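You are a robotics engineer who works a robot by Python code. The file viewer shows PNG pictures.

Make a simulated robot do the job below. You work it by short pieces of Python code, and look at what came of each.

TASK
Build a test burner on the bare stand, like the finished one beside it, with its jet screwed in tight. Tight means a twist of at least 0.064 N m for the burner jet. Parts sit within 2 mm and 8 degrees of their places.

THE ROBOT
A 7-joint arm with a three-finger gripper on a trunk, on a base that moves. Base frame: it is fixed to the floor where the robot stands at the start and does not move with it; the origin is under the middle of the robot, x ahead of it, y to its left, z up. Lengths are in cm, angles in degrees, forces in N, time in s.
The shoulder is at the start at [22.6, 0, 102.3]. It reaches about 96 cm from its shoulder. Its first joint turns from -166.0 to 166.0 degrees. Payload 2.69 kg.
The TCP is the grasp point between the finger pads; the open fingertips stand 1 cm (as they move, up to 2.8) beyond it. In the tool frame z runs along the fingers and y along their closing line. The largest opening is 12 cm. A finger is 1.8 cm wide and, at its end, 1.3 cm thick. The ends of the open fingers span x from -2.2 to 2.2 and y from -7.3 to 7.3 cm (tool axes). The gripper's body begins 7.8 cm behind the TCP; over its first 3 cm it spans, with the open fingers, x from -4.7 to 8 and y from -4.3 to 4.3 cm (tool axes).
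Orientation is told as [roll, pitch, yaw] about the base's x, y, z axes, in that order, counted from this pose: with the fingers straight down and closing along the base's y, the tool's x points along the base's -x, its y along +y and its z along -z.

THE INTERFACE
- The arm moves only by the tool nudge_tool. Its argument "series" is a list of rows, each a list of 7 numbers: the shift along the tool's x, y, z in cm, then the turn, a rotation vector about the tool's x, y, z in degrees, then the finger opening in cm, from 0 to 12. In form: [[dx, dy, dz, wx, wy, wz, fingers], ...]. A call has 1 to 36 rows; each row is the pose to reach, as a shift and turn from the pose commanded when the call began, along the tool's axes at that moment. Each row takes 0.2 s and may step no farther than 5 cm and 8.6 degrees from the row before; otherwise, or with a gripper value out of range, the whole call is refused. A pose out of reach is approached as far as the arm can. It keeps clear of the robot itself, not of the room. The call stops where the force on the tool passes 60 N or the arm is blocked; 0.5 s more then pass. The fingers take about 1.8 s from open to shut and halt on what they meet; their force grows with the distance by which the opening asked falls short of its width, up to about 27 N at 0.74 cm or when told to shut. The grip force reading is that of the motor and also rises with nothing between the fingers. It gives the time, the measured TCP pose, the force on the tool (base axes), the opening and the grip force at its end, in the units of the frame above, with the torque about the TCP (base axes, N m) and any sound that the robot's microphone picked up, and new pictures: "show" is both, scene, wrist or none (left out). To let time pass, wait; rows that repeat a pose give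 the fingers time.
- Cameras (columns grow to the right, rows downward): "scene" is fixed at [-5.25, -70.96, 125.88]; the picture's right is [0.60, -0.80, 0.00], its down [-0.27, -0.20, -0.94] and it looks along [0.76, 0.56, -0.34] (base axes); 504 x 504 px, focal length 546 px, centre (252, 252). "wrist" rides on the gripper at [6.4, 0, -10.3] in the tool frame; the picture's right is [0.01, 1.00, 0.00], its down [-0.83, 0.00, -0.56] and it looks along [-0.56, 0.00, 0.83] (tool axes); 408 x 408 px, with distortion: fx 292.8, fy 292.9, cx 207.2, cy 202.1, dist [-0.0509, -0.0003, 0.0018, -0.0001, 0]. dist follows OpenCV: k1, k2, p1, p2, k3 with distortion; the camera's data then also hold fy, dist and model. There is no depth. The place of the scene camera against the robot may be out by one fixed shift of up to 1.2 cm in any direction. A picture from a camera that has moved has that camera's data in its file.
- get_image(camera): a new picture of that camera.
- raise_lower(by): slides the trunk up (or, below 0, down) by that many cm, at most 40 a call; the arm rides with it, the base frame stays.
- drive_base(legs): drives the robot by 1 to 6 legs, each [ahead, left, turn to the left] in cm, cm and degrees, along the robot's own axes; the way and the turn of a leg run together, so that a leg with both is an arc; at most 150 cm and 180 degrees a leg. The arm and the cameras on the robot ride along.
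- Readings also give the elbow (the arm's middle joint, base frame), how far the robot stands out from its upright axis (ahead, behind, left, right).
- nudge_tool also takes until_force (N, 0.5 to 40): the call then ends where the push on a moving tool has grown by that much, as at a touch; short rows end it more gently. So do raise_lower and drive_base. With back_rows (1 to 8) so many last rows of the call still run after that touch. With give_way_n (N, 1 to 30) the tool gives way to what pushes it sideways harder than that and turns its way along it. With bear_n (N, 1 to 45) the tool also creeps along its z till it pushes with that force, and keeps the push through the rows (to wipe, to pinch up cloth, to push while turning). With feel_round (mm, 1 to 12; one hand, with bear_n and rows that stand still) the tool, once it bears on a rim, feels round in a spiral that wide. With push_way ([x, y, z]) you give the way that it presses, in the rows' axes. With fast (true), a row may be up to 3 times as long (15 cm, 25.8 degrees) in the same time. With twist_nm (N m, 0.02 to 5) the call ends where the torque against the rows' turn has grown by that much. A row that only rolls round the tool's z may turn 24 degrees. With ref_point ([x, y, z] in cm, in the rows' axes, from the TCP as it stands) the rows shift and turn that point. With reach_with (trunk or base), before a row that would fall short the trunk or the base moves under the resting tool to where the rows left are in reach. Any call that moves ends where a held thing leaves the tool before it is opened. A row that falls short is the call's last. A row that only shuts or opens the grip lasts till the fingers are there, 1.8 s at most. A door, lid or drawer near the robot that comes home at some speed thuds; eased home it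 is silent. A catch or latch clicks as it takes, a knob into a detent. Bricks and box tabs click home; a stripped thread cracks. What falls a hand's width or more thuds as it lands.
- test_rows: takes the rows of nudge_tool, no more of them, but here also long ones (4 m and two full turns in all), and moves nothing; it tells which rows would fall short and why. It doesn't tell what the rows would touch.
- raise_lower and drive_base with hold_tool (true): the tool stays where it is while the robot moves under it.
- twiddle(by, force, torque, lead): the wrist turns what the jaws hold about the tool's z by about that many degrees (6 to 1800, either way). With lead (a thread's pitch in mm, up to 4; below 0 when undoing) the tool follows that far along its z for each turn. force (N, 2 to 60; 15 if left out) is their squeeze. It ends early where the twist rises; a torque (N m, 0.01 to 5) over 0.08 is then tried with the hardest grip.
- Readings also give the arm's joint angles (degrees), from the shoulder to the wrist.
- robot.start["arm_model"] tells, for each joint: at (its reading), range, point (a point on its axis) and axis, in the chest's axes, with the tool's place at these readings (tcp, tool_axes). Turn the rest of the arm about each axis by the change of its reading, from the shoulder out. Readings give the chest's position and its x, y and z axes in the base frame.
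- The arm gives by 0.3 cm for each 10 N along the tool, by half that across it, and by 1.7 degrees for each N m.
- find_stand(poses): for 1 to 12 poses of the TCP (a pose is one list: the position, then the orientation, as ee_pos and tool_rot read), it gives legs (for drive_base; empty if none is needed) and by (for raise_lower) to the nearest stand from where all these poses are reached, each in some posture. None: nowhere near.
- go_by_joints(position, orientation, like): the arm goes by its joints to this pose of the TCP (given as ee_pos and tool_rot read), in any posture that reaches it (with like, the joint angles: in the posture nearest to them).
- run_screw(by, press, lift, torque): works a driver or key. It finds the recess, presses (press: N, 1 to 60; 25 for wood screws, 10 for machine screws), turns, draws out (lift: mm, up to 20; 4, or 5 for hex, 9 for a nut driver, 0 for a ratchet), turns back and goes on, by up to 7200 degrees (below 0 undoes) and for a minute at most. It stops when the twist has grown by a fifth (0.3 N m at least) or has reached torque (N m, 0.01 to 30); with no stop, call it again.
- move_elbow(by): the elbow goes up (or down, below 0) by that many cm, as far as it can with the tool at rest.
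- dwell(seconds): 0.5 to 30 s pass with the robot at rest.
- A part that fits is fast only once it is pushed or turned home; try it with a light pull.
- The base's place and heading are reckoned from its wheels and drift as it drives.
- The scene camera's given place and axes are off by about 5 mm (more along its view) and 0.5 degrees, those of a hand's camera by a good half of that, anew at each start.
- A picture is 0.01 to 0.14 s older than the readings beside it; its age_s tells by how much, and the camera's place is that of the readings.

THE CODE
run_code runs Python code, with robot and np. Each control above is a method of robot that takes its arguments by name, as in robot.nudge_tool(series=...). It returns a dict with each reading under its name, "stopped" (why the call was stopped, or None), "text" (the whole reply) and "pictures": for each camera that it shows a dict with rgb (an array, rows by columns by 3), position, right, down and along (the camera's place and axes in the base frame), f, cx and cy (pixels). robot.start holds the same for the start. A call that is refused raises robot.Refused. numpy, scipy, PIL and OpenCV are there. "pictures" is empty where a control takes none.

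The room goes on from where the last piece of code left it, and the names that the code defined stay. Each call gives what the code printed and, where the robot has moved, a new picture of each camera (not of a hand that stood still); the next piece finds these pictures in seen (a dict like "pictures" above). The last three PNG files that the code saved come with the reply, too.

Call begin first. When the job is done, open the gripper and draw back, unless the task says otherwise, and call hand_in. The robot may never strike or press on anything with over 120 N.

Request:
begin()

```text
The code runs in /workdir/runs/start0.
t: 0.0
ee_pos: [56.71, 9.33, 112.98]
tool_rot: [0.0, 0.1, 0.0]
wrist_force: [-0.5, 0.3, 0.1]
ft_torque: [0.01, -0.01, -0.02]
opening: 12.0
grip_force: 0.1
joint angles: [-76.2, 114.4, 52.2, 105.7, 52.6, 115.2, 133.3]
elbow: [33.35, 30.57, 119.04]
trunk travel left (down, up): [-60.0, 1.3]
robot x, y, heading: [-0.07, 0.45, -0.1]
stands out: [61.9, 30.6, 37.6, 30.6]
chest position: [12.61, -0.0, 102.26]
chest axes: [[1.0, 0.0, 0.0], [0.0, 1.0, 0.0], [0.0, 0.0, 1.0]]
at 0 s; pictures: scene, wrist
```

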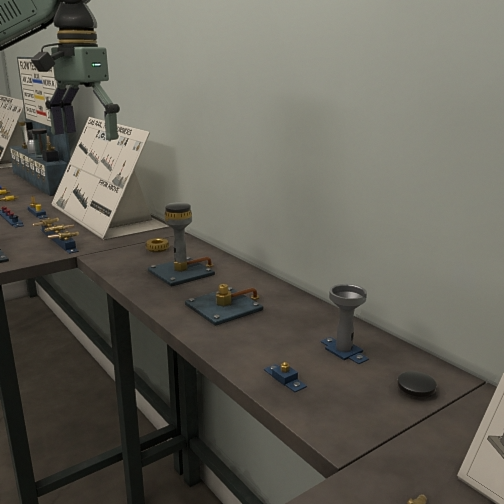

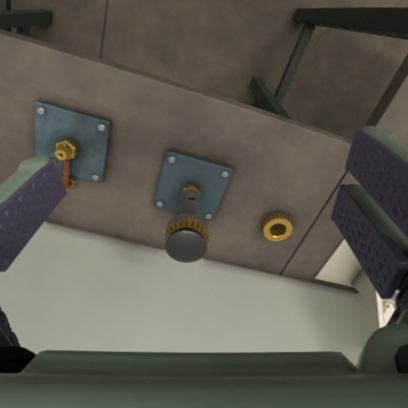

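```python
import cv2, json
from PIL import Image
s=robot.start
print({k:v for k,v in s.items() if k not in ('pictures','text')})
for c,p in s['pictures'].items():
    print(c,{k:v for k,v in p.items() if k!='rgb'})
def save(name,img,box=None,k=2):
    if box is not None:
        x0,y0,x1,y1=box; img=img[y0:y1,x0:x1]
    im=cv2.resize(img,None,fx=k,fy=k,interpolation=cv2.INTER_CUBIC)
    Image.fromarray(im).save(name)
save('a.png',s['pictures']['scene']['rgb'],(130,180,290,340),6)
save('b.png',s['pictures']['scene']['rgb'],(250,260,450,420),5)
save('c.png',s['pictures']['wrist']['rgb'],(20,80,320,290),3)
```

```text
{'stopped': None, 't': 0.0, 'ee_pos': [56.71, 9.33, 112.98], 'tool_rot': [0.0, 0.1, 0.0], 'wrist_force': [-0.5, 0.3, 0.1], 'ft_torque': [0.01, -0.01, -0.02], 'opening': 12.0, 'grip_force': 0.1, 'joint angles': [-76.2, 114.4, 52.2, 105.7, 52.6, 115.2, 133.3], 'elbow': [33.35, 30.57, 119.04], 'trunk travel left (down, up)': [-60.0, 1.3], 'robot x, y, heading': [-0.07, 0.45, -0.1], 'stands out': [61.9, 30.6, 37.6, 30.6], 'chest position': [12.61, -0.0, 102.26], 'chest axes': [[1.0, 0.0, 0.0], [0.0, 1.0, 0.0], [0.0, 0.0, 1.0]], 'arm_model': {'at': [-76.23, 114.42, 52.19, 105.73, 52.6, 115.16, 133.34], 'range': [[-164.0, 164.0], [-66.0, 124.0], [-147.0, 147.0], [2.0, 147.0], [-164.0, 164.0], [-115.0, 115.0], [-172.0, 172.0]], 'point': [[10.0, 0.0, 10.0], [10.0, 0.0, 0.0], [12.34, 9.55, 4.47], [20.3, 30.3, 16.85], [28.87, 25.31, 23.69], [44.09, 9.21, 34.1], [44.09, 9.21, 27.1]], 'axis': [[0.0, 0.0, -1.0], [0.9712, -0.2381, 0.0], [0.2168, 0.8843, 0.4135], [0.6732, 0.1713, -0.7193], [0.6217, -0.6578, 0.4252], [0.7269, 0.6867, -0.0005], [-0.0004, -0.0004, -1.0]], 'slides': [False, False, False, False, False, False, False], 'tcp': [44.08, 9.2, 10.56], 'tool_axes': [[-1.0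, -0.0006, 0.0004], [-0.0006, 1.0, -0.0004], [-0.0004, -0.0004, -1.0]]}}
scene {'position': array([ -5.25, -70.96, 125.88]), 'right': array([ 0.5953, -0.8035,  0.    ]), 'down': array([-0.2739, -0.2029, -0.9401]), 'along': array([ 0.7554,  0.5596, -0.3409]), 'f': 546.5, 'cx': 252.0, 'cy': 252.0, 'age_s': 0.065}
wrist {'position': array([ 50.21,   9.45, 123.29]), 'right': array([-0.0057,  1.    , -0.0011]), 'down': array([0.8302, 0.0053, 0.5574]), 'along': array([ 0.5574,  0.0023, -0.8302]), 'f': 292.8, 'cx': 207.2, 'cy': 202.1, 'fy': 292.9, 'dist': array([-0.0509, -0.0003,  0.0018, -0.0001,  0.    ]), 'model': 'radial', 'age_s': 0.017}
at 0 s; pictures: a.png, b.png, c.png
```

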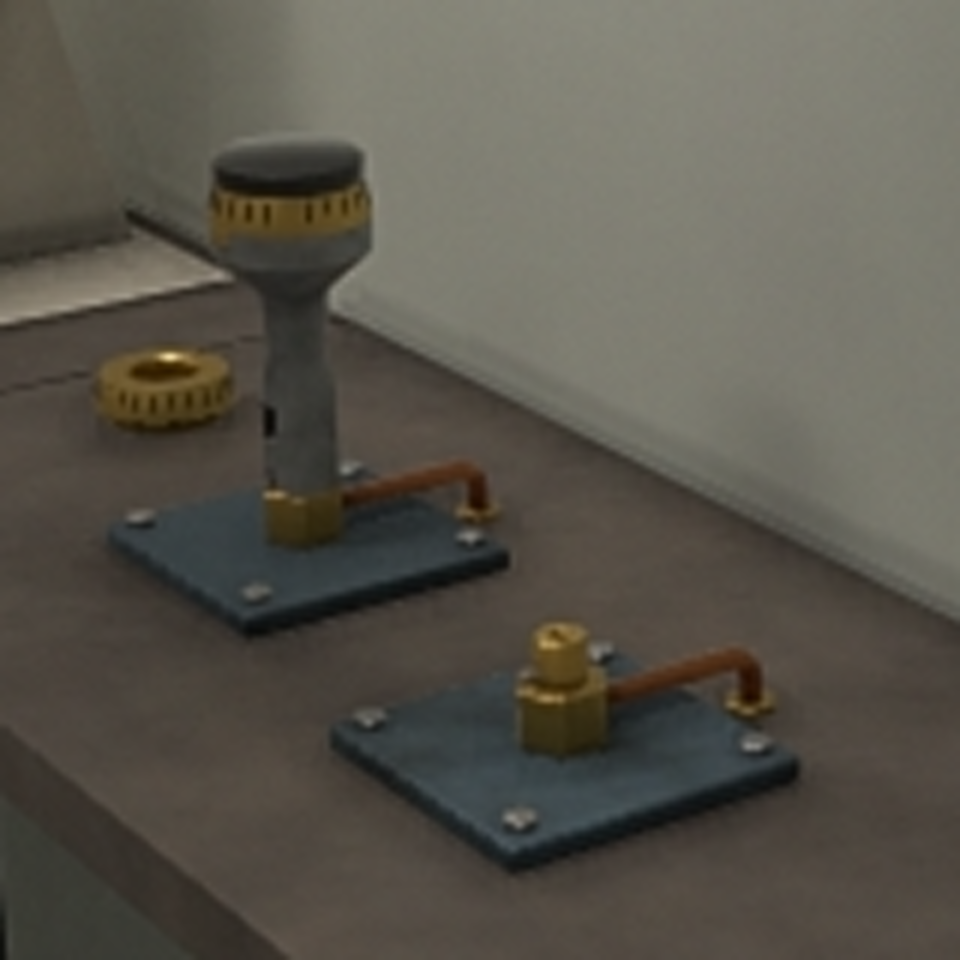

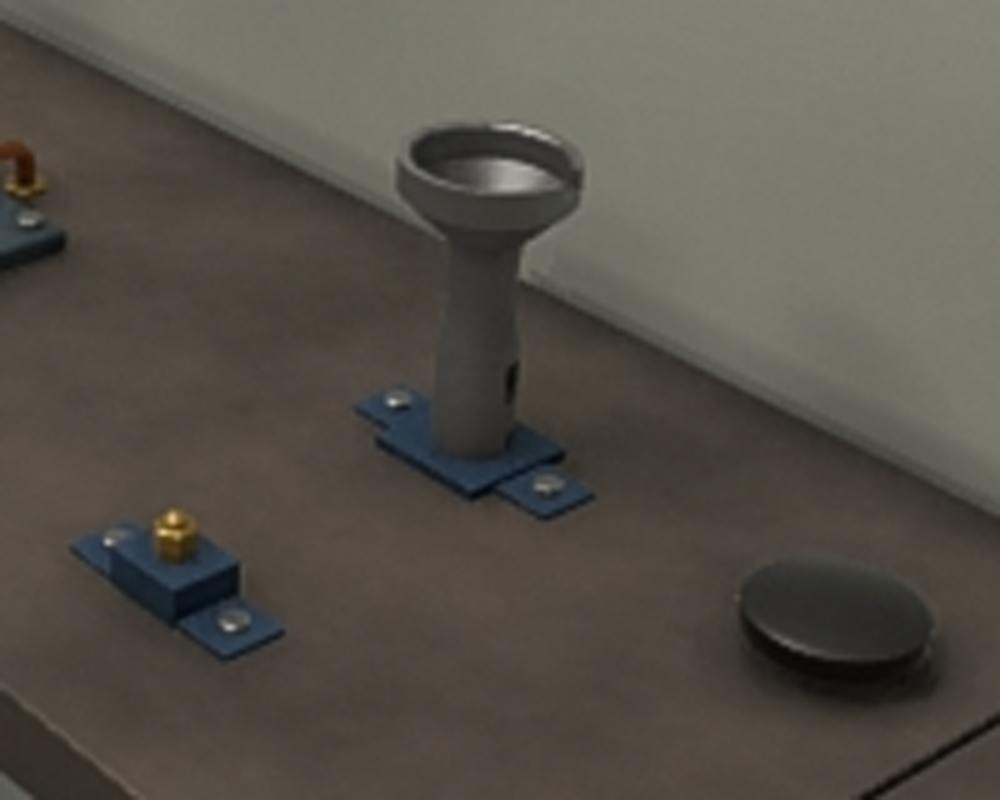

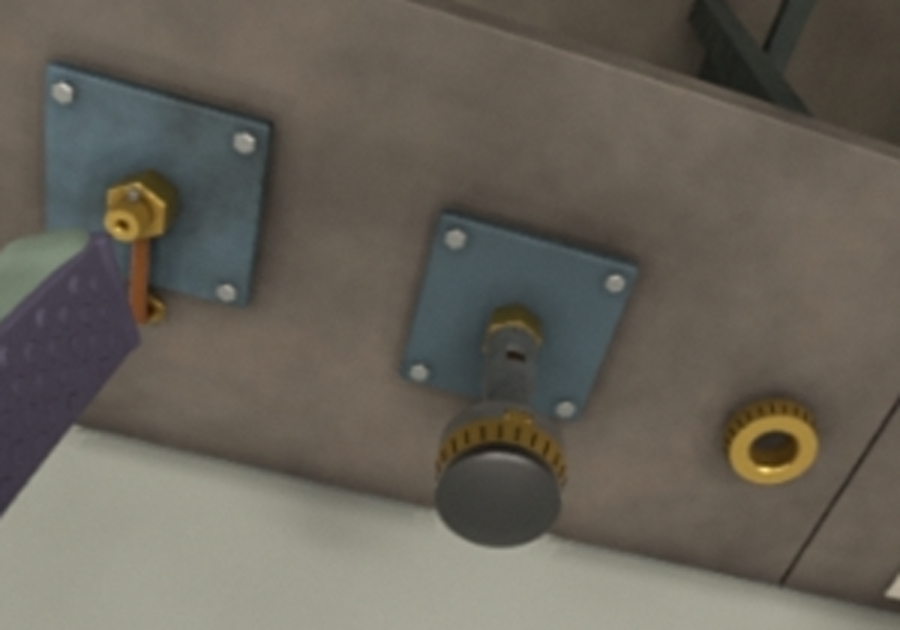

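```python
from scipy.spatial.transform import Rotation as Rot
np.set_printoptions(precision=3,suppress=True,linewidth=150)
def ray(p,u,v):
    fy=p.get('fy',p['f'])
    if 'dist' in p:
        K=np.array([[p['f'],0,p['cx']],[0,fy,p['cy']],[0,0,1.]])
        x,y=cv2.undistortPoints(np.array([[[u,v]]],float),K,np.array(p['dist'],float))[0,0]
    else:
        x=(u-p['cx'])/p['f']; y=(v-p['cy'])/fy
    d=np.array(p['along'])+x*np.array(p['right'])+y*np.array(p['down'])
    return np.array(p['position'],float),d/np.linalg.norm(d)
def proj(p,X):
    X=np.atleast_2d(np.array(X,float))-p['position']
    c=np.stack([X@p['right'],X@p['down'],X@p['along']],1)
    x=c[:,0]/c[:,2]; y=c[:,1]/c[:,2]
    if 'dist' in p:
        k1,k2,p1,p2,k3=p['dist']; r2=x*x+y*y; g=1+k1*r2+k2*r2*r2+k3*r2**3
        x,y=x*g+2*p1*x*y+p2*(r2+2*x*x), y*g+p1*(r2+2*y*y)+2*p2*x*y
    return np.stack([p['f']*x+p['cx'],p.get('fy',p['f'])*y+p['cy']],1)
def tri(obs):
    A=np.zeros((3,3));b=np.zeros(3);R=[]
    for p,u,v in obs:
        o,d=ray(p,u,v);M=np.eye(3)-np.outer(d,d);A+=M;b+=M@o;R.append((o,M))
    X=np.linalg.solve(A,b)
    return X,np.array([np.linalg.norm(M@(X-o)) for o,M in R])
def onz(p,u,v,z):
    o,d=ray(p,u,v);return o+d*(z-o[2])/d[2]
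S0=s['pictures']['scene'];W0=s['pictures']['wrist']
def sa(x,y):return (130+(x+.5)/6-.5,180+(y+.5)/6-.5)
def sb(x,y):return (250+(x+.5)/5-.5,260+(y+.5)/5-.5)
def wc(x,y):return (20+(x+.5)/3-.5,80+(y+.5)/3-.5)
for n,a,b in [('cap fin',(288,158),(498,497)),('ring',(165,367),(772,447)),('spigot',(560,633),(122,225)),('bolt',(518,817),(62,92)),('bolt',(370,716),(244,143)),('bolt',(601,652),(226,292)),('boltf',(256,592),(456,239)),('boltf',(140,516),(615,283)),('boltf',(470,537),(418,372)),('boltf',(350,468),(565,410))]:
    print(n,*tri([(S0,*sa(*a)),(W0,*wc(*b))]))
```

```text
cap fin [74.395  7.056 96.282] [0.318 0.318]
ring [82.031 21.92  83.499] [0.36 0.36]
spigot [ 67.127 -11.006  85.574] [0.43 0.43]
bolt [ 61.707 -13.874  82.273] [0.504 0.504]
bolt [64.268 -5.614 82.314] [0.5 0.5]
bolt [72.558 -8.214 82.28 ] [0.423 0.423]
boltf [69.327  4.331 82.378] [0.491 0.491]
boltf [71.749 12.527 82.508] [0.497 0.497]
boltf [77.465  1.697 82.489] [0.471 0.471]
boltf [80.051  9.932 82.506] [0.464 0.464]
at 0 s; pictures: none, as the robot has not moved
```

```python
for n,a,z in [('jet',(175,548),83.5),('tube base',(472,442),82.2),('cap',(837,610),83),('bolt',(233,621),81.9),('bolt',(117,540),81.9),('tb',(397,399),81.9),('tb',(548,484),81.9)]:
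    print(n,onz(S0,*sb(*a),z))
for a in [(78,259),(335,472),(485,382),(152,216)]: print('corner',onz(S0,*a,81.4))
P=[[67,-11,87,0,0,-17],[82,22,83,0,0,-17],[60,-33,84,0,0,-17],[68,-52,83,0,0,-17],[67,-11,105,0,0,-17]]
print(robot.find_stand(poses=P))
save('a.png',S0['rgb'],(0,50,200,270),5)
```

```text
jet [ 51.946 -34.388  83.5  ]
tube base [ 64.451 -37.409  82.2  ]
cap [ 60.927 -50.511  83.   ]
bolt [ 51.891 -36.428  81.9  ]
bolt [ 53.444 -31.376  81.9  ]
tb [ 65.966 -33.901  81.9  ]
tb [ 64.025 -40.268  81.9  ]
corner [65.622 31.478 81.4  ]
corner [ 40.232 -48.954  81.4  ]
corner [ 69.133 -57.663  81.4  ]
corner [100.702  43.837  81.4  ]
{'stopped': None, 'text': 'legs: [[15.0, -7.5, 0.0]]\nby: 0.0', 'legs': [[15.0, -7.5, 0.0]], 'by': 0.0, 'pictures': {}}
at 0 s; pictures: scene, wrist, a.png
```

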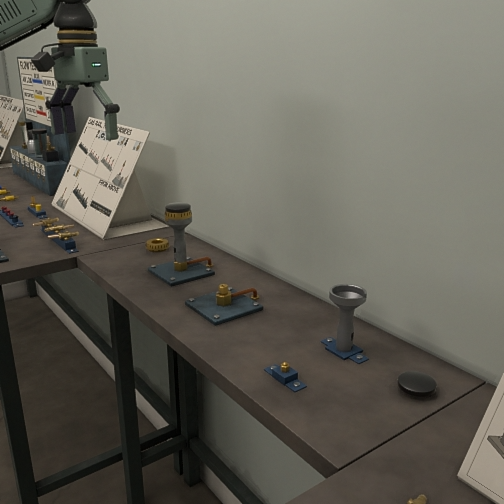

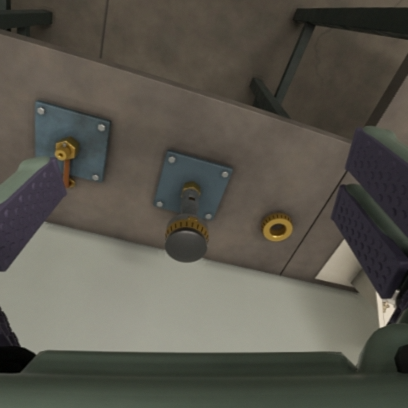

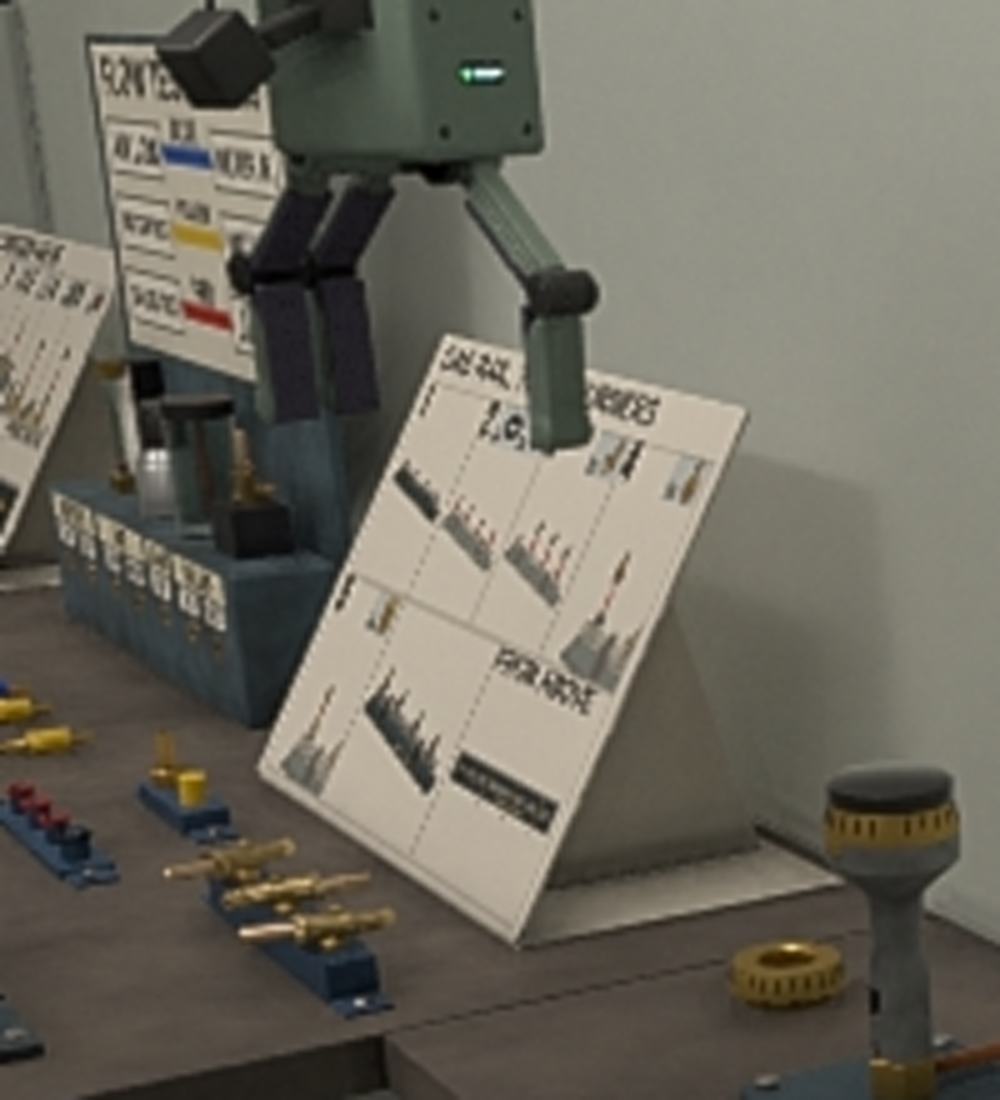

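```python
R0=np.diag([-1.,1,-1])
def RM(rpy): return Rot.from_euler('xyz',rpy,degrees=True).as_matrix()@R0
def RPY(R): return Rot.from_matrix(R@R0).as_euler('xyz',degrees=True)
ST={'last':s,'open':12.0}
def upd(r):
    ST['last']=r; return r
def cur():
    r=ST['last']; return np.array(r['ee_pos'],float),RM(r['tool_rot'])
def brief(r):
    print({k:r.get(k) for k in ('t','stopped','ee_pos','tool_rot','wrist_force','ft_torque','opening','grip_force','joint angles')})
def rows_to(pos,R,op,step=4.0,astep=7.5,hold=1):
    p,Rc=cur()
    d=Rc.T@(np.array(pos,float)-p); w=Rot.from_matrix(Rc.T@R).as_rotvec(degrees=True)
    n=int(max(1,np.ceil(np.linalg.norm(d)/step),np.ceil(np.linalg.norm(w)/astep)))
    rows=[list(d*i/n)+list(w*i/n)+[op] for i in range(1,n+1)]
    return [[float(x) for x in r] for r in rows+[rows[-1]]*hold]
def goto(pos,rpy=None,op=None,show='none',step=4.0,astep=7.5,hold=1,test=True,v=True,**kw):
    R=cur()[1] if rpy is None else (np.array(rpy) if np.ndim(rpy)==2 else RM(rpy))
    if op is None: op=ST['open']
    rows=rows_to(pos,R,op,step,astep,hold)
    assert len(rows)<=36,len(rows)
    ST['open']=op
    a=dict(series=rows,**kw)
    if show!='none': a['show']=show
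    r=upd(robot.nudge_tool(**a))
    if v: brief(r)
    return r
def test(pos,rpy):
    R=np.array(rpy) if np.ndim(rpy)==2 else RM(rpy)
    print(robot.test_rows(series=rows_to(pos,R,ST['open'],hold=0))['text'])
YAW=-17.4
N=np.array([np.cos(np.radians(YAW)),np.sin(np.radians(YAW)),0]);T=np.array([-N[1],N[0],0]);Z=np.array([0,0,1.])
PIC={}
def snap(name,cam='wrist'):
    r=robot.get_image(camera=cam); p=r['pictures'][cam]; p=dict(p); p['ee']=cur(); PIC[name]=p; return p
def zoom(name,p,X,half=50,k=None):
    u,v=proj(p,X)[0] if len(X)==3 else X
    H,Wd=p['rgb'].shape[:2]
    x0=int(np.clip(round(u)-half,0,Wd-2*half));y0=int(np.clip(round(v)-half,0,H-2*half))
    k=k or max(1,int(1000/(2*half)))
    save(name,p['rgb'],(x0,y0,x0+2*half,y0+2*half),k); print(name,'origin',x0,y0,'k',k)
    return lambda x,y:(x0+(x+.5)/k-.5,y0+(y+.5)/k-.5)
FIN=np.array([74.5,7.1,82.3])
tp=FIN-7*N; tp[2]=99
test(tp,[0,0,YAW])
r=goto(tp,[0,0,YAW]); print(r['text'])
p=snap('fin1'); save('a.png',p['rgb'],k=2.5)
```

```text
every row is in reach
{'t': 1.6, 'stopped': None, 'ee_pos': [67.8, 9.02, 98.85], 'tool_rot': [0.2, -0.1, -17.3], 'wrist_force': [-0.6, 0.0, 0.7], 'ft_torque': [0.02, -0.03, 0.04], 'opening': 12.0, 'grip_force': 0.1, 'joint angles': [-65.4, 105.0, 71.7, 103.1, 70.8, 103.6, 154.9]}
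t: 1.6
ee_pos: [67.8, 9.02, 98.85]
tool_rot: [0.2, -0.1, -17.3]
wrist_force: [-0.6, 0.0, 0.7]
ft_torque: [0.02, -0.03, 0.04]
opening: 12.0
grip_force: 0.1
joint angles: [-65.4, 105.0, 71.7, 103.1, 70.8, 103.6, 154.9]
elbow: [39.88, 30.09, 112.56]
joints allow a turn about the tool's z of: [20.0, -120.0]
trunk travel left (down, up): [-60.0, 1.3]
robot x, y, heading: [-0.07, 0.45, -0.1]
stands out: [73.0, 30.6, 37.0, 30.6]
chest position: [12.59, -0.0, 102.28]
chest axes: [[1.0, 0.0, 0.0002], [0.0, 1.0, 0.0], [-0.0002, 0.0, 1.0]]
at 2 s; pictures: scene, wrist, a.png
```

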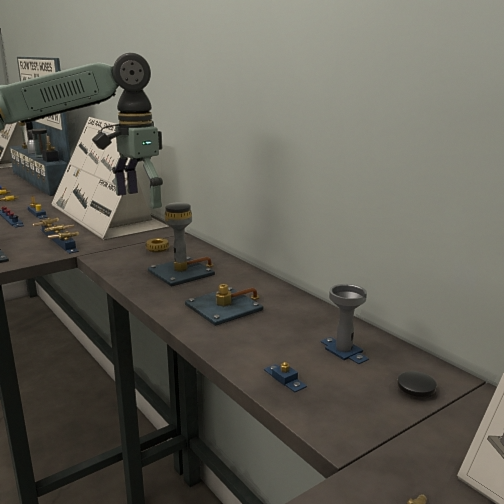

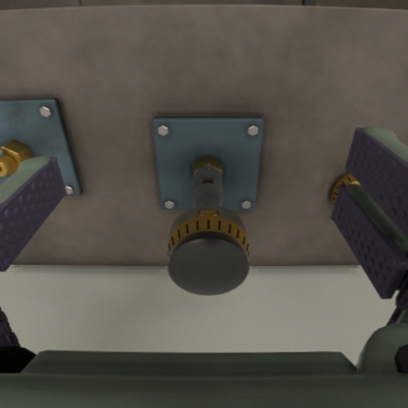

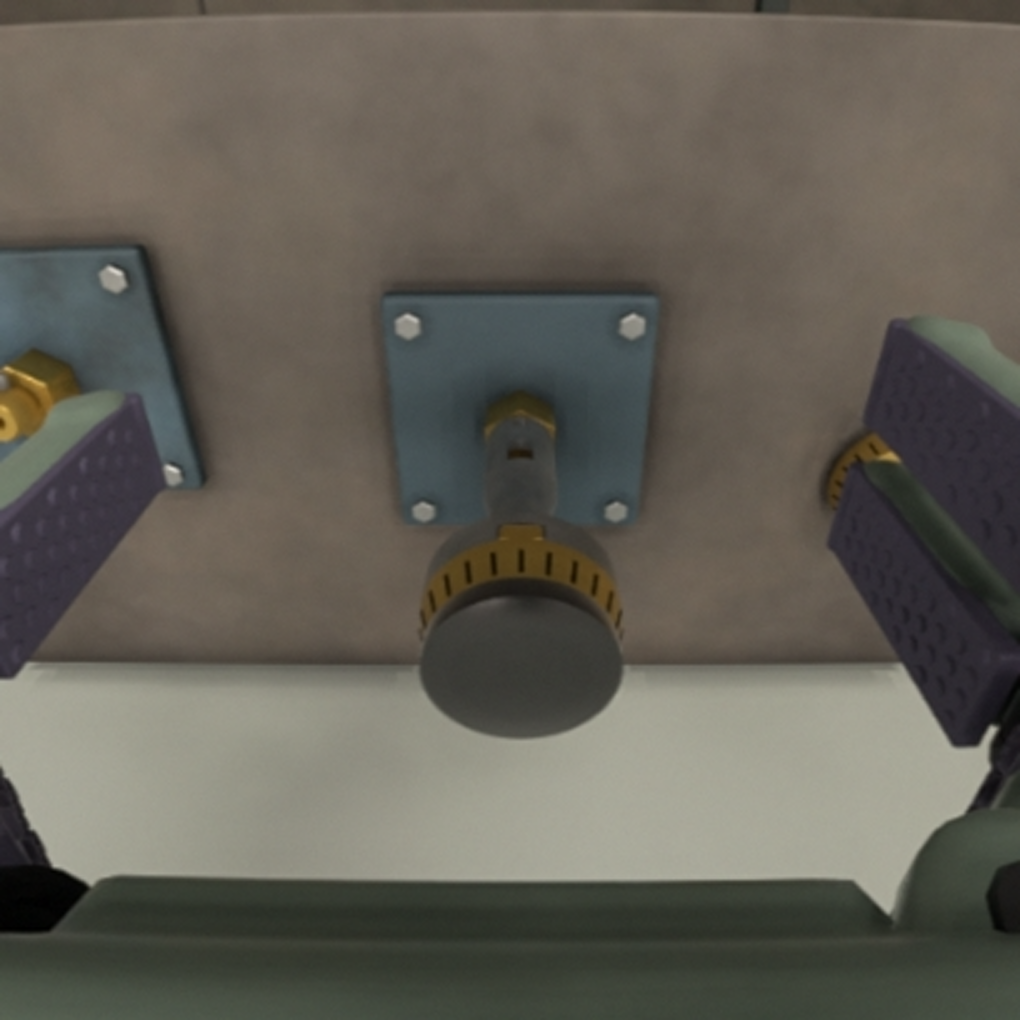

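```python
tp=FIN-7*N; tp[2]=92
test(tp,[0,-35,YAW])
r=goto(tp,[0,-35,YAW])
p=snap('fin2'); f=zoom('a.png',p,(207,215),140,4)
```

```text
every row is in reach
{'t': 3.1, 'stopped': None, 'ee_pos': [67.83, 9.13, 92.01], 'tool_rot': [-0.2, -35.2, -17.3], 'wrist_force': [0.4, 0.3, -0.2], 'ft_torque': [0.04, 0.01, -0.03], 'opening': 12.0, 'grip_force': 0.1, 'joint angles': [-85.9, 85.6, 72.1, 131.5, 97.8, 75.1, 151.5]}
a.png origin 67 75 k 4
at 3 s; pictures: scene, wrist, a.png
```

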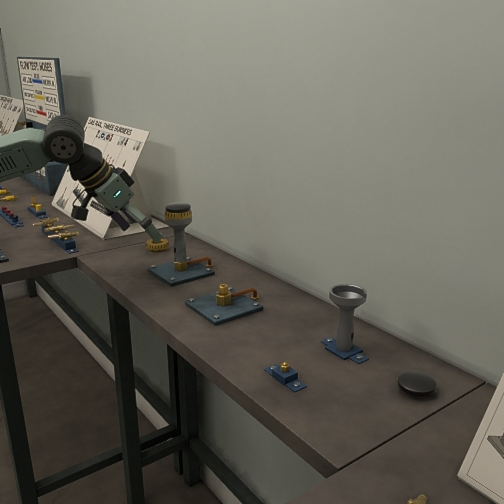

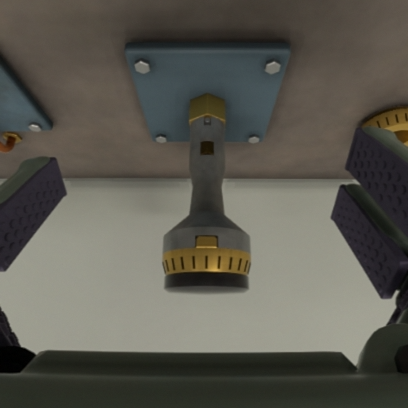

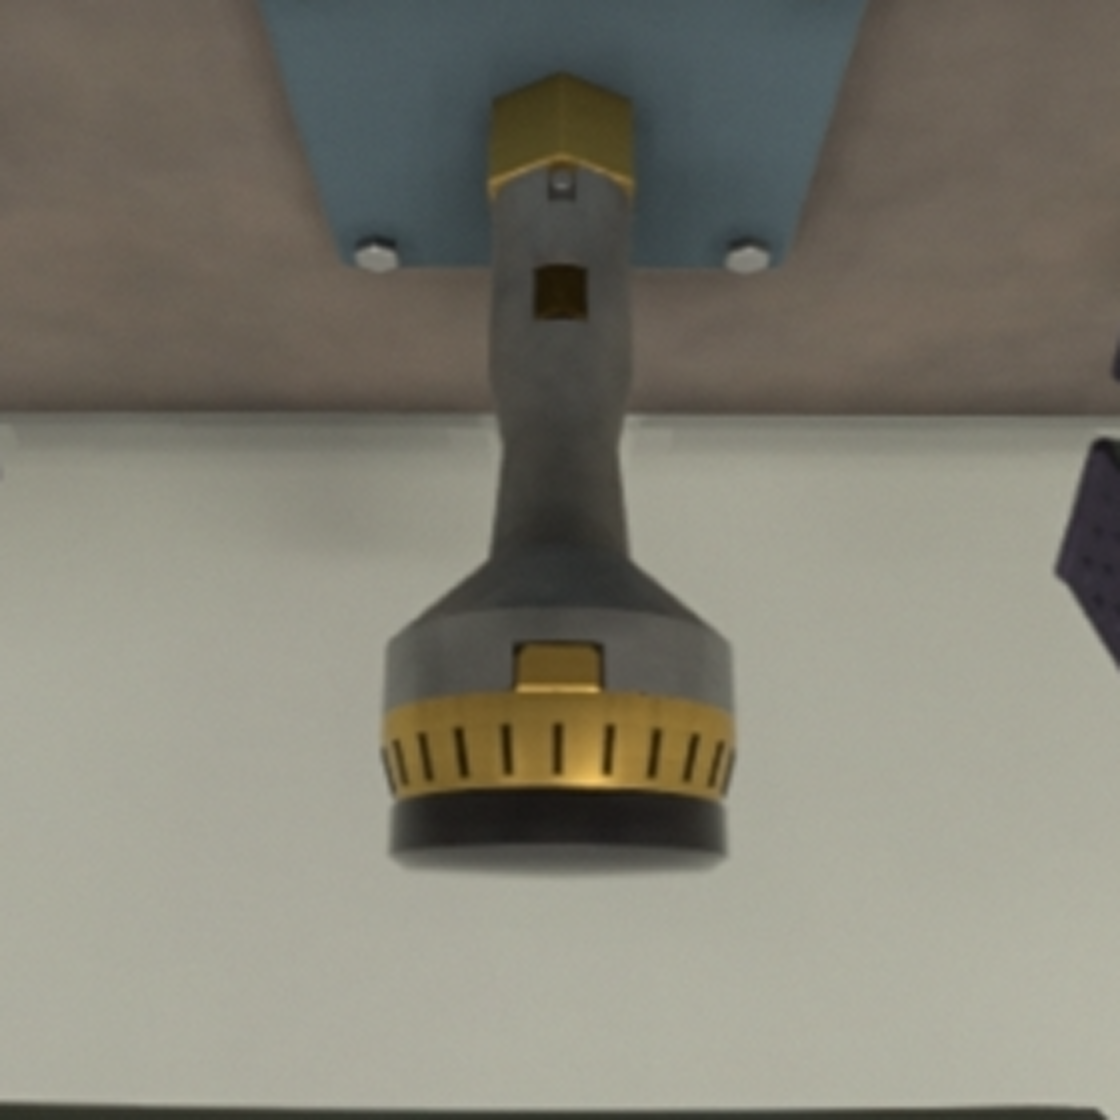

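```python
STD=np.array([67.1,-11.0,82.3])
tp=FIN-9*N; tp[2]=93
goto(tp,[0,-35,YAW],v=False)
tp=STD-9*N; tp[2]=93
goto(tp,[0,-35,YAW],v=False)
tp=STD-3*N; tp[2]=87
test(tp,[0,-30,YAW])
r=goto(tp,[0,-30,YAW])
p=snap('std1'); f1=zoom('a.png',p,STD+2.5*Z,60,8)
tp=STD-1*N; tp[2]=88.5
r=goto(tp,[0,0,YAW])
p=snap('std2'); f2=zoom('b.png',p,STD+2.5*Z,60,8)
```

```text
every row is in reach
{'t': 6.2, 'stopped': None, 'ee_pos': [64.46, -10.21, 87.06], 'tool_rot': [0.0, -29.7, -17.6], 'wrist_force': [0.3, -0.2, 0.3], 'ft_torque': [0.0, 0.03, 0.0], 'opening': 12.0, 'grip_force': 0.1, 'joint angles': [-57.9, 95.1, 82.1, 139.0, 107.7, 78.6, 113.6]}
a.png origin 140 122 k 8
{'t': 7.4, 'stopped': None, 'ee_pos': [66.17, -10.5, 88.58], 'tool_rot': [0.2, 0.1, -17.4], 'wrist_force': [0.0, 0.0, 0.1], 'ft_torque': [-0.01, -0.01, 0.02], 'opening': 12.0, 'grip_force': 0.2, 'joint angles': [-43.5, 99.0, 81.6, 112.6, 78.5, 94.3, 127.2]}
b.png origin 140 113 k 8
at 7 s; pictures: scene, wrist, a.png, b.png
```

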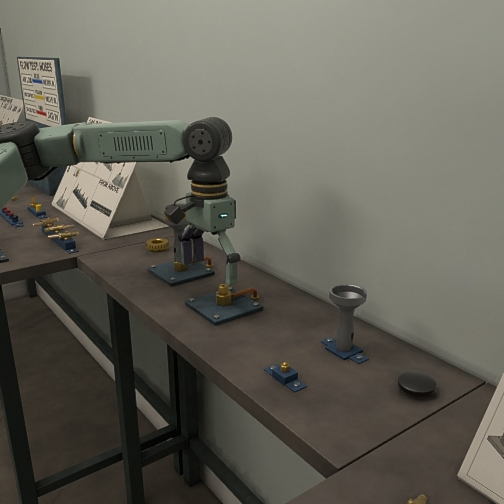

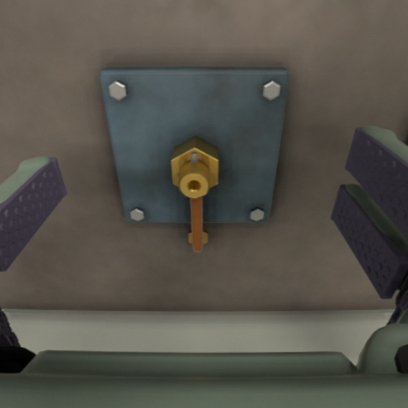

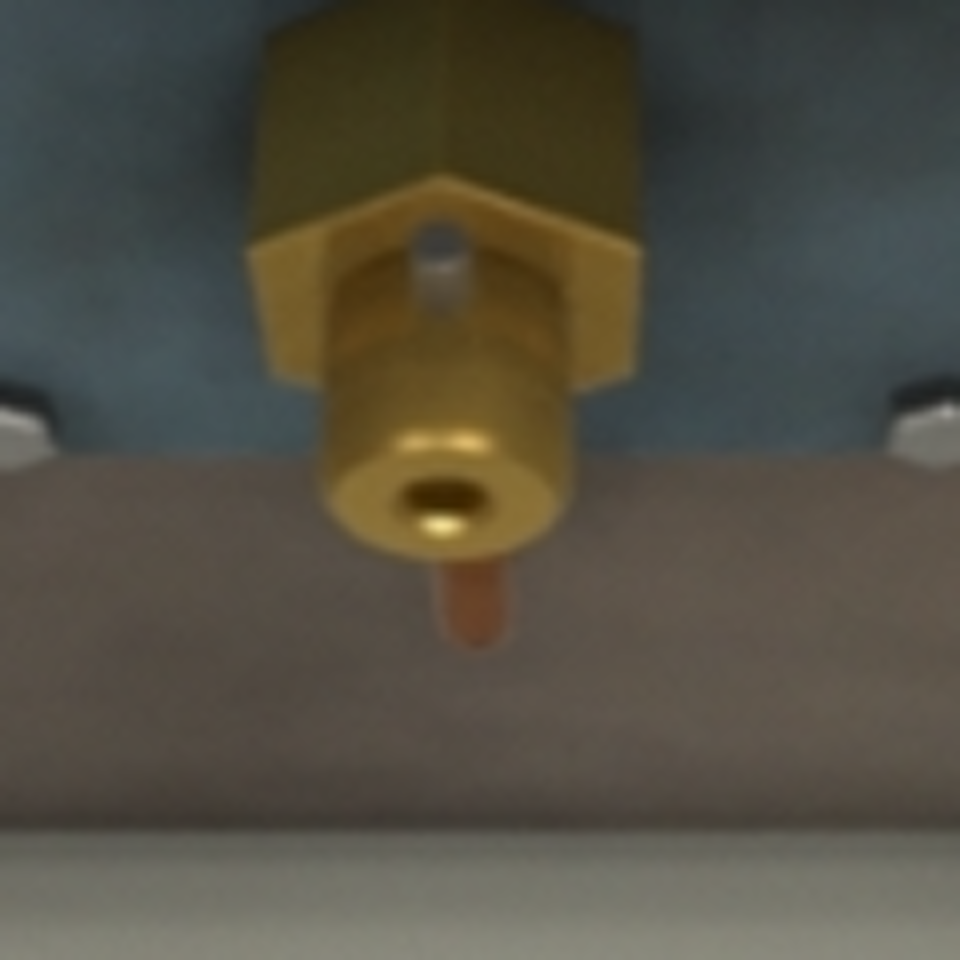

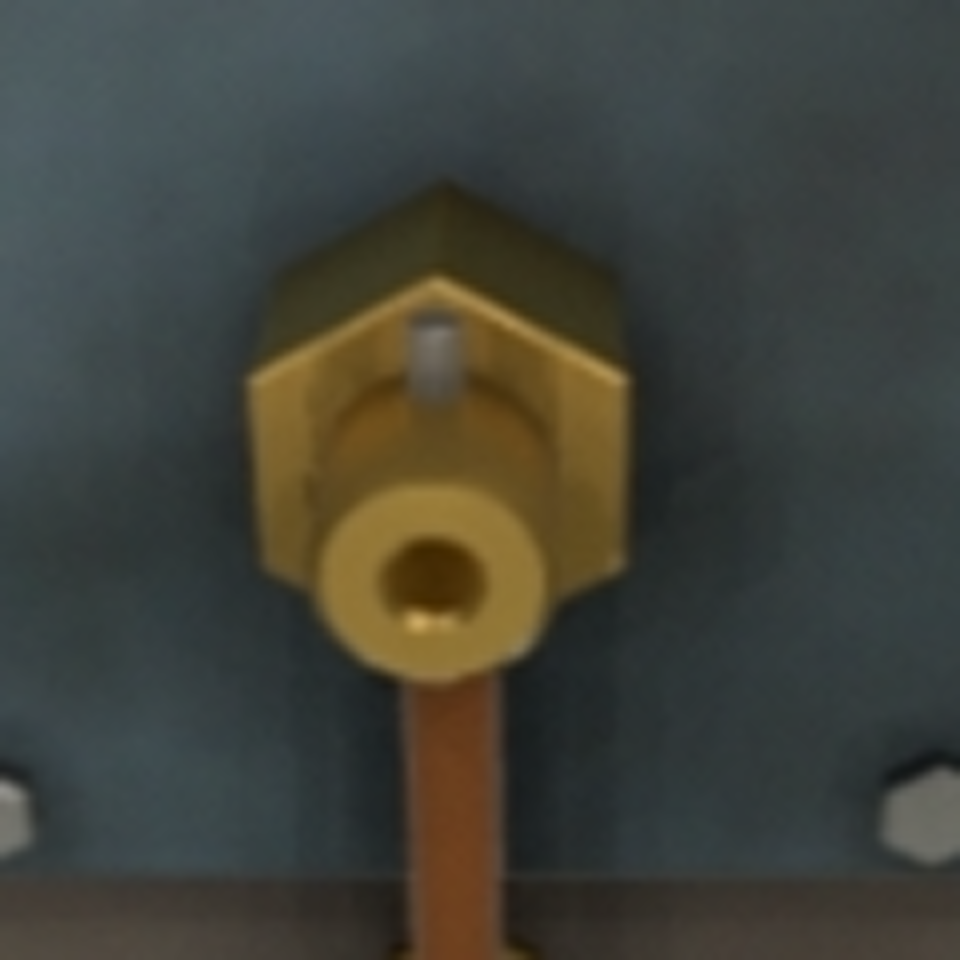

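```python
r=upd(robot.move_elbow(by=12)); print(r['text'])
CAL=[]
for i,(yaw,pit,rol,dz,off) in enumerate([(-17.4,0,0,90,0),(-50,0,0,89,0),(20,0,0,91,0),(70,0,0,89,0),(105,0,0,92,0),(70,-15,0,90,1),(-17.4,10,0,90,0),(-17.4,0,0,96,2)]):
    tp=STD.copy(); tp[2]=dz
    tp-=off*np.array([np.cos(np.radians(yaw)),np.sin(np.radians(yaw)),0])
    r=goto(tp,[rol,pit,yaw],hold=2)
    if r['stopped']: break
    CAL.append(snap('cal%d'%i))
print(r['elbow'])
im=np.vstack([np.hstack([p['rgb'] for p in CAL[:4]]),np.hstack([p['rgb'] for p in CAL[4:8]])])
save('a.png',im,k=1)
```

```text
t: 8.8
ee_pos: [66.07, -10.44, 88.46]
tool_rot: [0.3, 0.0, -17.4]
wrist_force: [0.2, 1.0, -0.4]
ft_torque: [0.02, 0.01, -0.01]
opening: 12.0
grip_force: 0.0
joint angles: [-44.2, 120.1, 95.5, 112.7, 63.6, 74.4, 134.0]
elbow: [47.67, 19.35, 120.09]
trunk travel left (down, up): [-60.0, 1.3]
robot x, y, heading: [-0.07, 0.45, -0.1]
stands out: [71.1, 30.6, 30.6, 30.6]
chest position: [12.56, 0.1, 102.44]
chest axes: [[1.0, 0.0, -0.0001], [0.0, 1.0, -0.0001], [0.0001, 0.0001, 1.0]]
{'t': 9.4, 'stopped': None, 'ee_pos': [67.12, -11.2, 89.99], 'tool_rot': [-0.4, 0.2, -17.3], 'wrist_force': [-0.5, 1.1, -0.2], 'ft_torque': [0.01, 0.03, -0.02], 'opening': 12.0, 'grip_force': 0.0, 'joint angles': [-43.1, 117.8, 92.6, 109.4, 63.9, 78.8, 134.3]}
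{'t': 11.0, 'stopped': None, 'ee_pos': [67.1, -10.87, 88.96], 'tool_rot': [0.2, -0.1, -50.0], 'wrist_force': [-0.6, -0.8, -0.3], 'ft_torque': [-0.05, 0.0, 0.02], 'opening': 12.0, 'grip_force': 0.1, 'joint angles': [-43.3, 106.8, 86.1, 110.4, 73.1, 87.6, 162.7]}
{'t': 13.5, 'stopped': None, 'ee_pos': [67.05, -11.01, 91.0], 'tool_rot': [0.2, 0.0, 19.9], 'wrist_force': [0.5, -0.3, -0.6], 'ft_torque': [-0.02, -0.04, 0.0], 'opening': 12.0, 'grip_force': 0.0, 'joint angles': [-43.1, 108.8, 84.8, 109.3, 70.6, 88.7, 93.3]}
{'t': 15.4, 'stopped': None, 'ee_pos': [67.06, -11.0, 89.11], 'tool_rot': [-0.1, -0.1, 70.0], 'wrist_force': [-1.1, -0.1, 0.3], 'ft_torque': [0.01, -0.01, 0.0], 'opening': 12.0, 'grip_force': 0.1, 'joint angles': [-43.2, 110.1, 88.2, 110.2, 70.7, 84.8, 43.5]}
{'t': 17.1, 'stopped': None, 'ee_pos': [67.1, -11.08, 91.93], 'tool_rot': [0.0, 0.4, 105.0], 'wrist_force': [-0.8, 0.4, 1.0], 'ft_torque': [0.0, -0.01, 0.02], 'opening': 12.0, 'grip_force': 0.1, 'joint angles': [-43.4, 109.0, 83.4, 108.6, 69.8, 89.7, 8.6]}
{'t': 18.8, 'stopped': None, 'ee_pos': [66.88, -11.85, 90.13], 'tool_rot': [0.0, -15.2, 70.0], 'wrist_force': [0.4, 0.4, 0.5], 'ft_torque': [-0.02, -0.01, -0.01], 'opening': 12.0, 'grip_force': 0.0, 'joint angles': [-34.6, 111.1, 88.5, 110.3, 78.2, 96.6, 35.2]}
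{'t': 22.3, 'stopped': None, 'ee_pos': [67.03, -11.09, 89.9], 'tool_rot': [0.1, 10.4, -17.2], 'wrist_force': [-0.2, -0.6, -0.2], 'ft_torque': [0.01, -0.03, 0.0], 'opening': 12.0, 'grip_force': 0.1, 'joint angles': [-37.6, 102.7, 84.8, 101.2, 68.8, 99.5, 132.1]}
{'t': 23.2, 'stopped': None, 'ee_pos': [65.19, -10.63, 95.89], 'tool_rot': [-0.1, -0.4, -17.3], 'wrist_force': [0.7, -0.2, 0.9], 'ft_torque': [0.02, 0.02, 0.03], 'opening': 12.0, 'grip_force': 0.0, 'joint angles': [-44.5, 107.0, 75.6, 110.1, 69.2, 96.8, 128.2]}
[49.42, 21.79, 113.5]
at 23 s; pictures: scene, wrist, a.png
```

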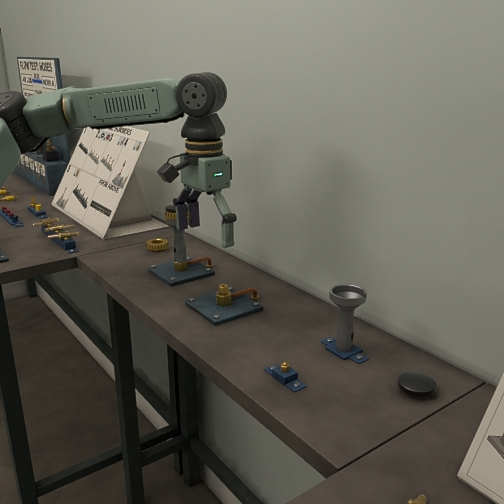

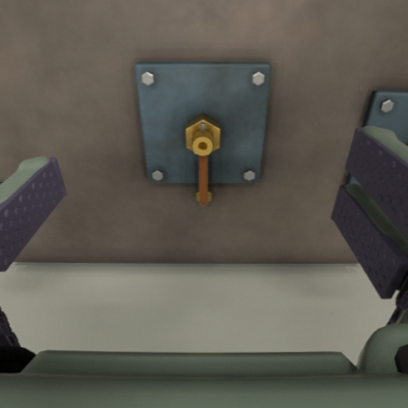

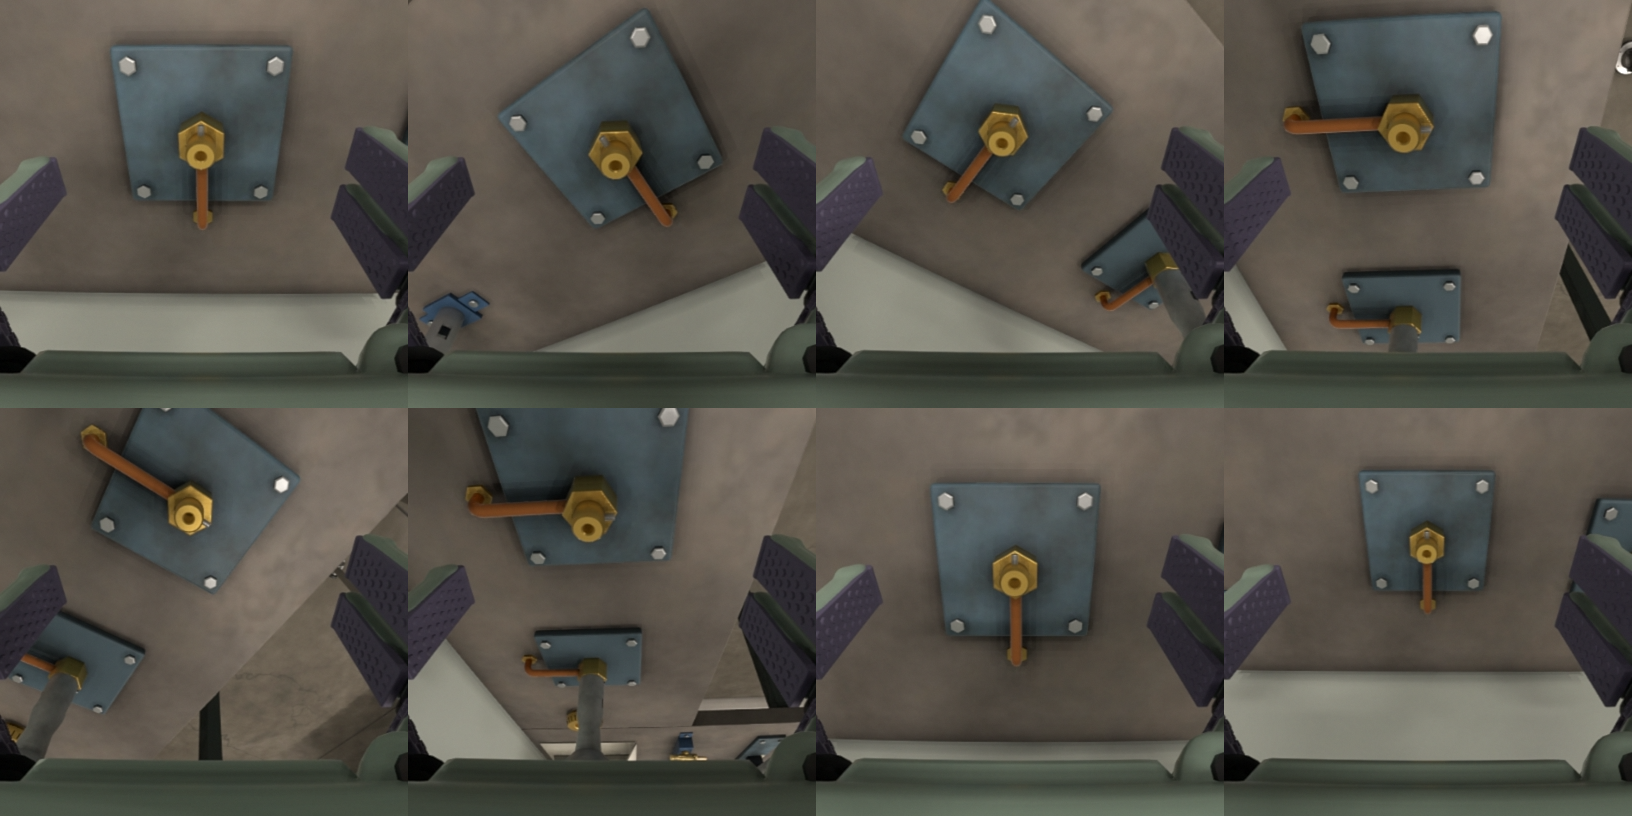

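```python
from scipy.optimize import least_squares
for p in CAL[:3]:
    e,R=p['ee']; print(R.T@(p['position']-e),R.T@p['along'],R.T@p['right'])
def bolt(p,uv,h=14):
    u,v=uv;x0=int(round(u))-h;y0=int(round(v))-h
    if x0<0 or y0<0 or x0+2*h>=408 or y0+2*h>=408: return None
    w=p['rgb'][y0:y0+2*h+1,x0:x0+2*h+1].astype(float)
    g=cv2.resize(w[...,0],None,fx=4,fy=4,interpolation=cv2.INTER_CUBIC)
    sm=cv2.GaussianBlur(g,(0,0),8); cy,cx=np.unravel_index(np.argmax(sm-0.02*np.hypot(*(np.indices(sm.shape)-4*h))**2/4),sm.shape)
    top=np.median(g[max(cy-6,0):cy+7,max(cx-6,0):cx+7]); bg=np.percentile(g,25)
    m=(g>bg+(top-bg)*0.6).astype(np.uint8); m=cv2.morphologyEx(m,cv2.MORPH_OPEN,np.ones((7,7)))
    n,l,st,c=cv2.connectedComponentsWithStats(m); i=l[cy,cx]
    if i==0: return None
    return np.array([x0+(c[i,0]+.5)/4-.5,y0+(c[i,1]+.5)/4-.5]),st[i,4]/16
B0=[STD+a*4.3*N+b*4.3*T+np.array([0,0,-0.3]) for a in(-1,1) for b in(-1,1)]
views=CAL+[PIC['std2'],PIC['std1']]
OBS=[];tiles=[]
for i,p in enumerate(views):
    row=[]
    for j,X in enumerate(B0):
        b=bolt(p,proj(p,X)[0])
        t=np.zeros((120,120,3),np.uint8)
        if b is not None:
            OBS.append((i,j,b[0]))
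            M=np.array([[4,0,60-4*b[0][0]],[0,4,60-4*b[0][1]]]);t=cv2.warpAffine(p['rgb'],M,(120,120),flags=cv2.INTER_CUBIC);cv2.circle(t,(60,60),2,(255,0,0),-1)
        row.append(t)
    tiles.append(np.vstack(row))
save('a.png',np.hstack(tiles),k=1)
tiles=[]
for i,p in enumerate(views):
    u,v=np.round(proj(p,[67.1,-11,85.4])[0]); print(i,u,v)
    M=np.array([[6,0,150-6*u],[0,6,150-6*v]]);t=cv2.warpAffine(p['rgb'],M,(300,300),flags=cv2.INTER_CUBIC);tiles.append(t)
save('b.png',np.vstack([np.hstack(tiles[:5]),np.hstack(tiles[5:])]),k=1)
```

```text
[  6.524   0.18  -10.319] [-0.555  0.004  0.832] [ 0.002  1.    -0.003]
[  6.494   0.148 -10.381] [-0.557  0.001  0.831] [0.006 1.    0.002]
[  6.381   0.124 -10.42 ] [-0.556  0.004  0.831] [ 0.006  1.    -0.   ]
0 207.0 149.0
1 202.0 158.0
2 204.0 141.0
3 207.0 152.0
4 207.0 132.0
5 206.0 140.0
6 206.0 166.0
7 207.0 139.0
8 200.0 178.0
9 200.0 192.0
at 23 s; pictures: a.png, b.png
```

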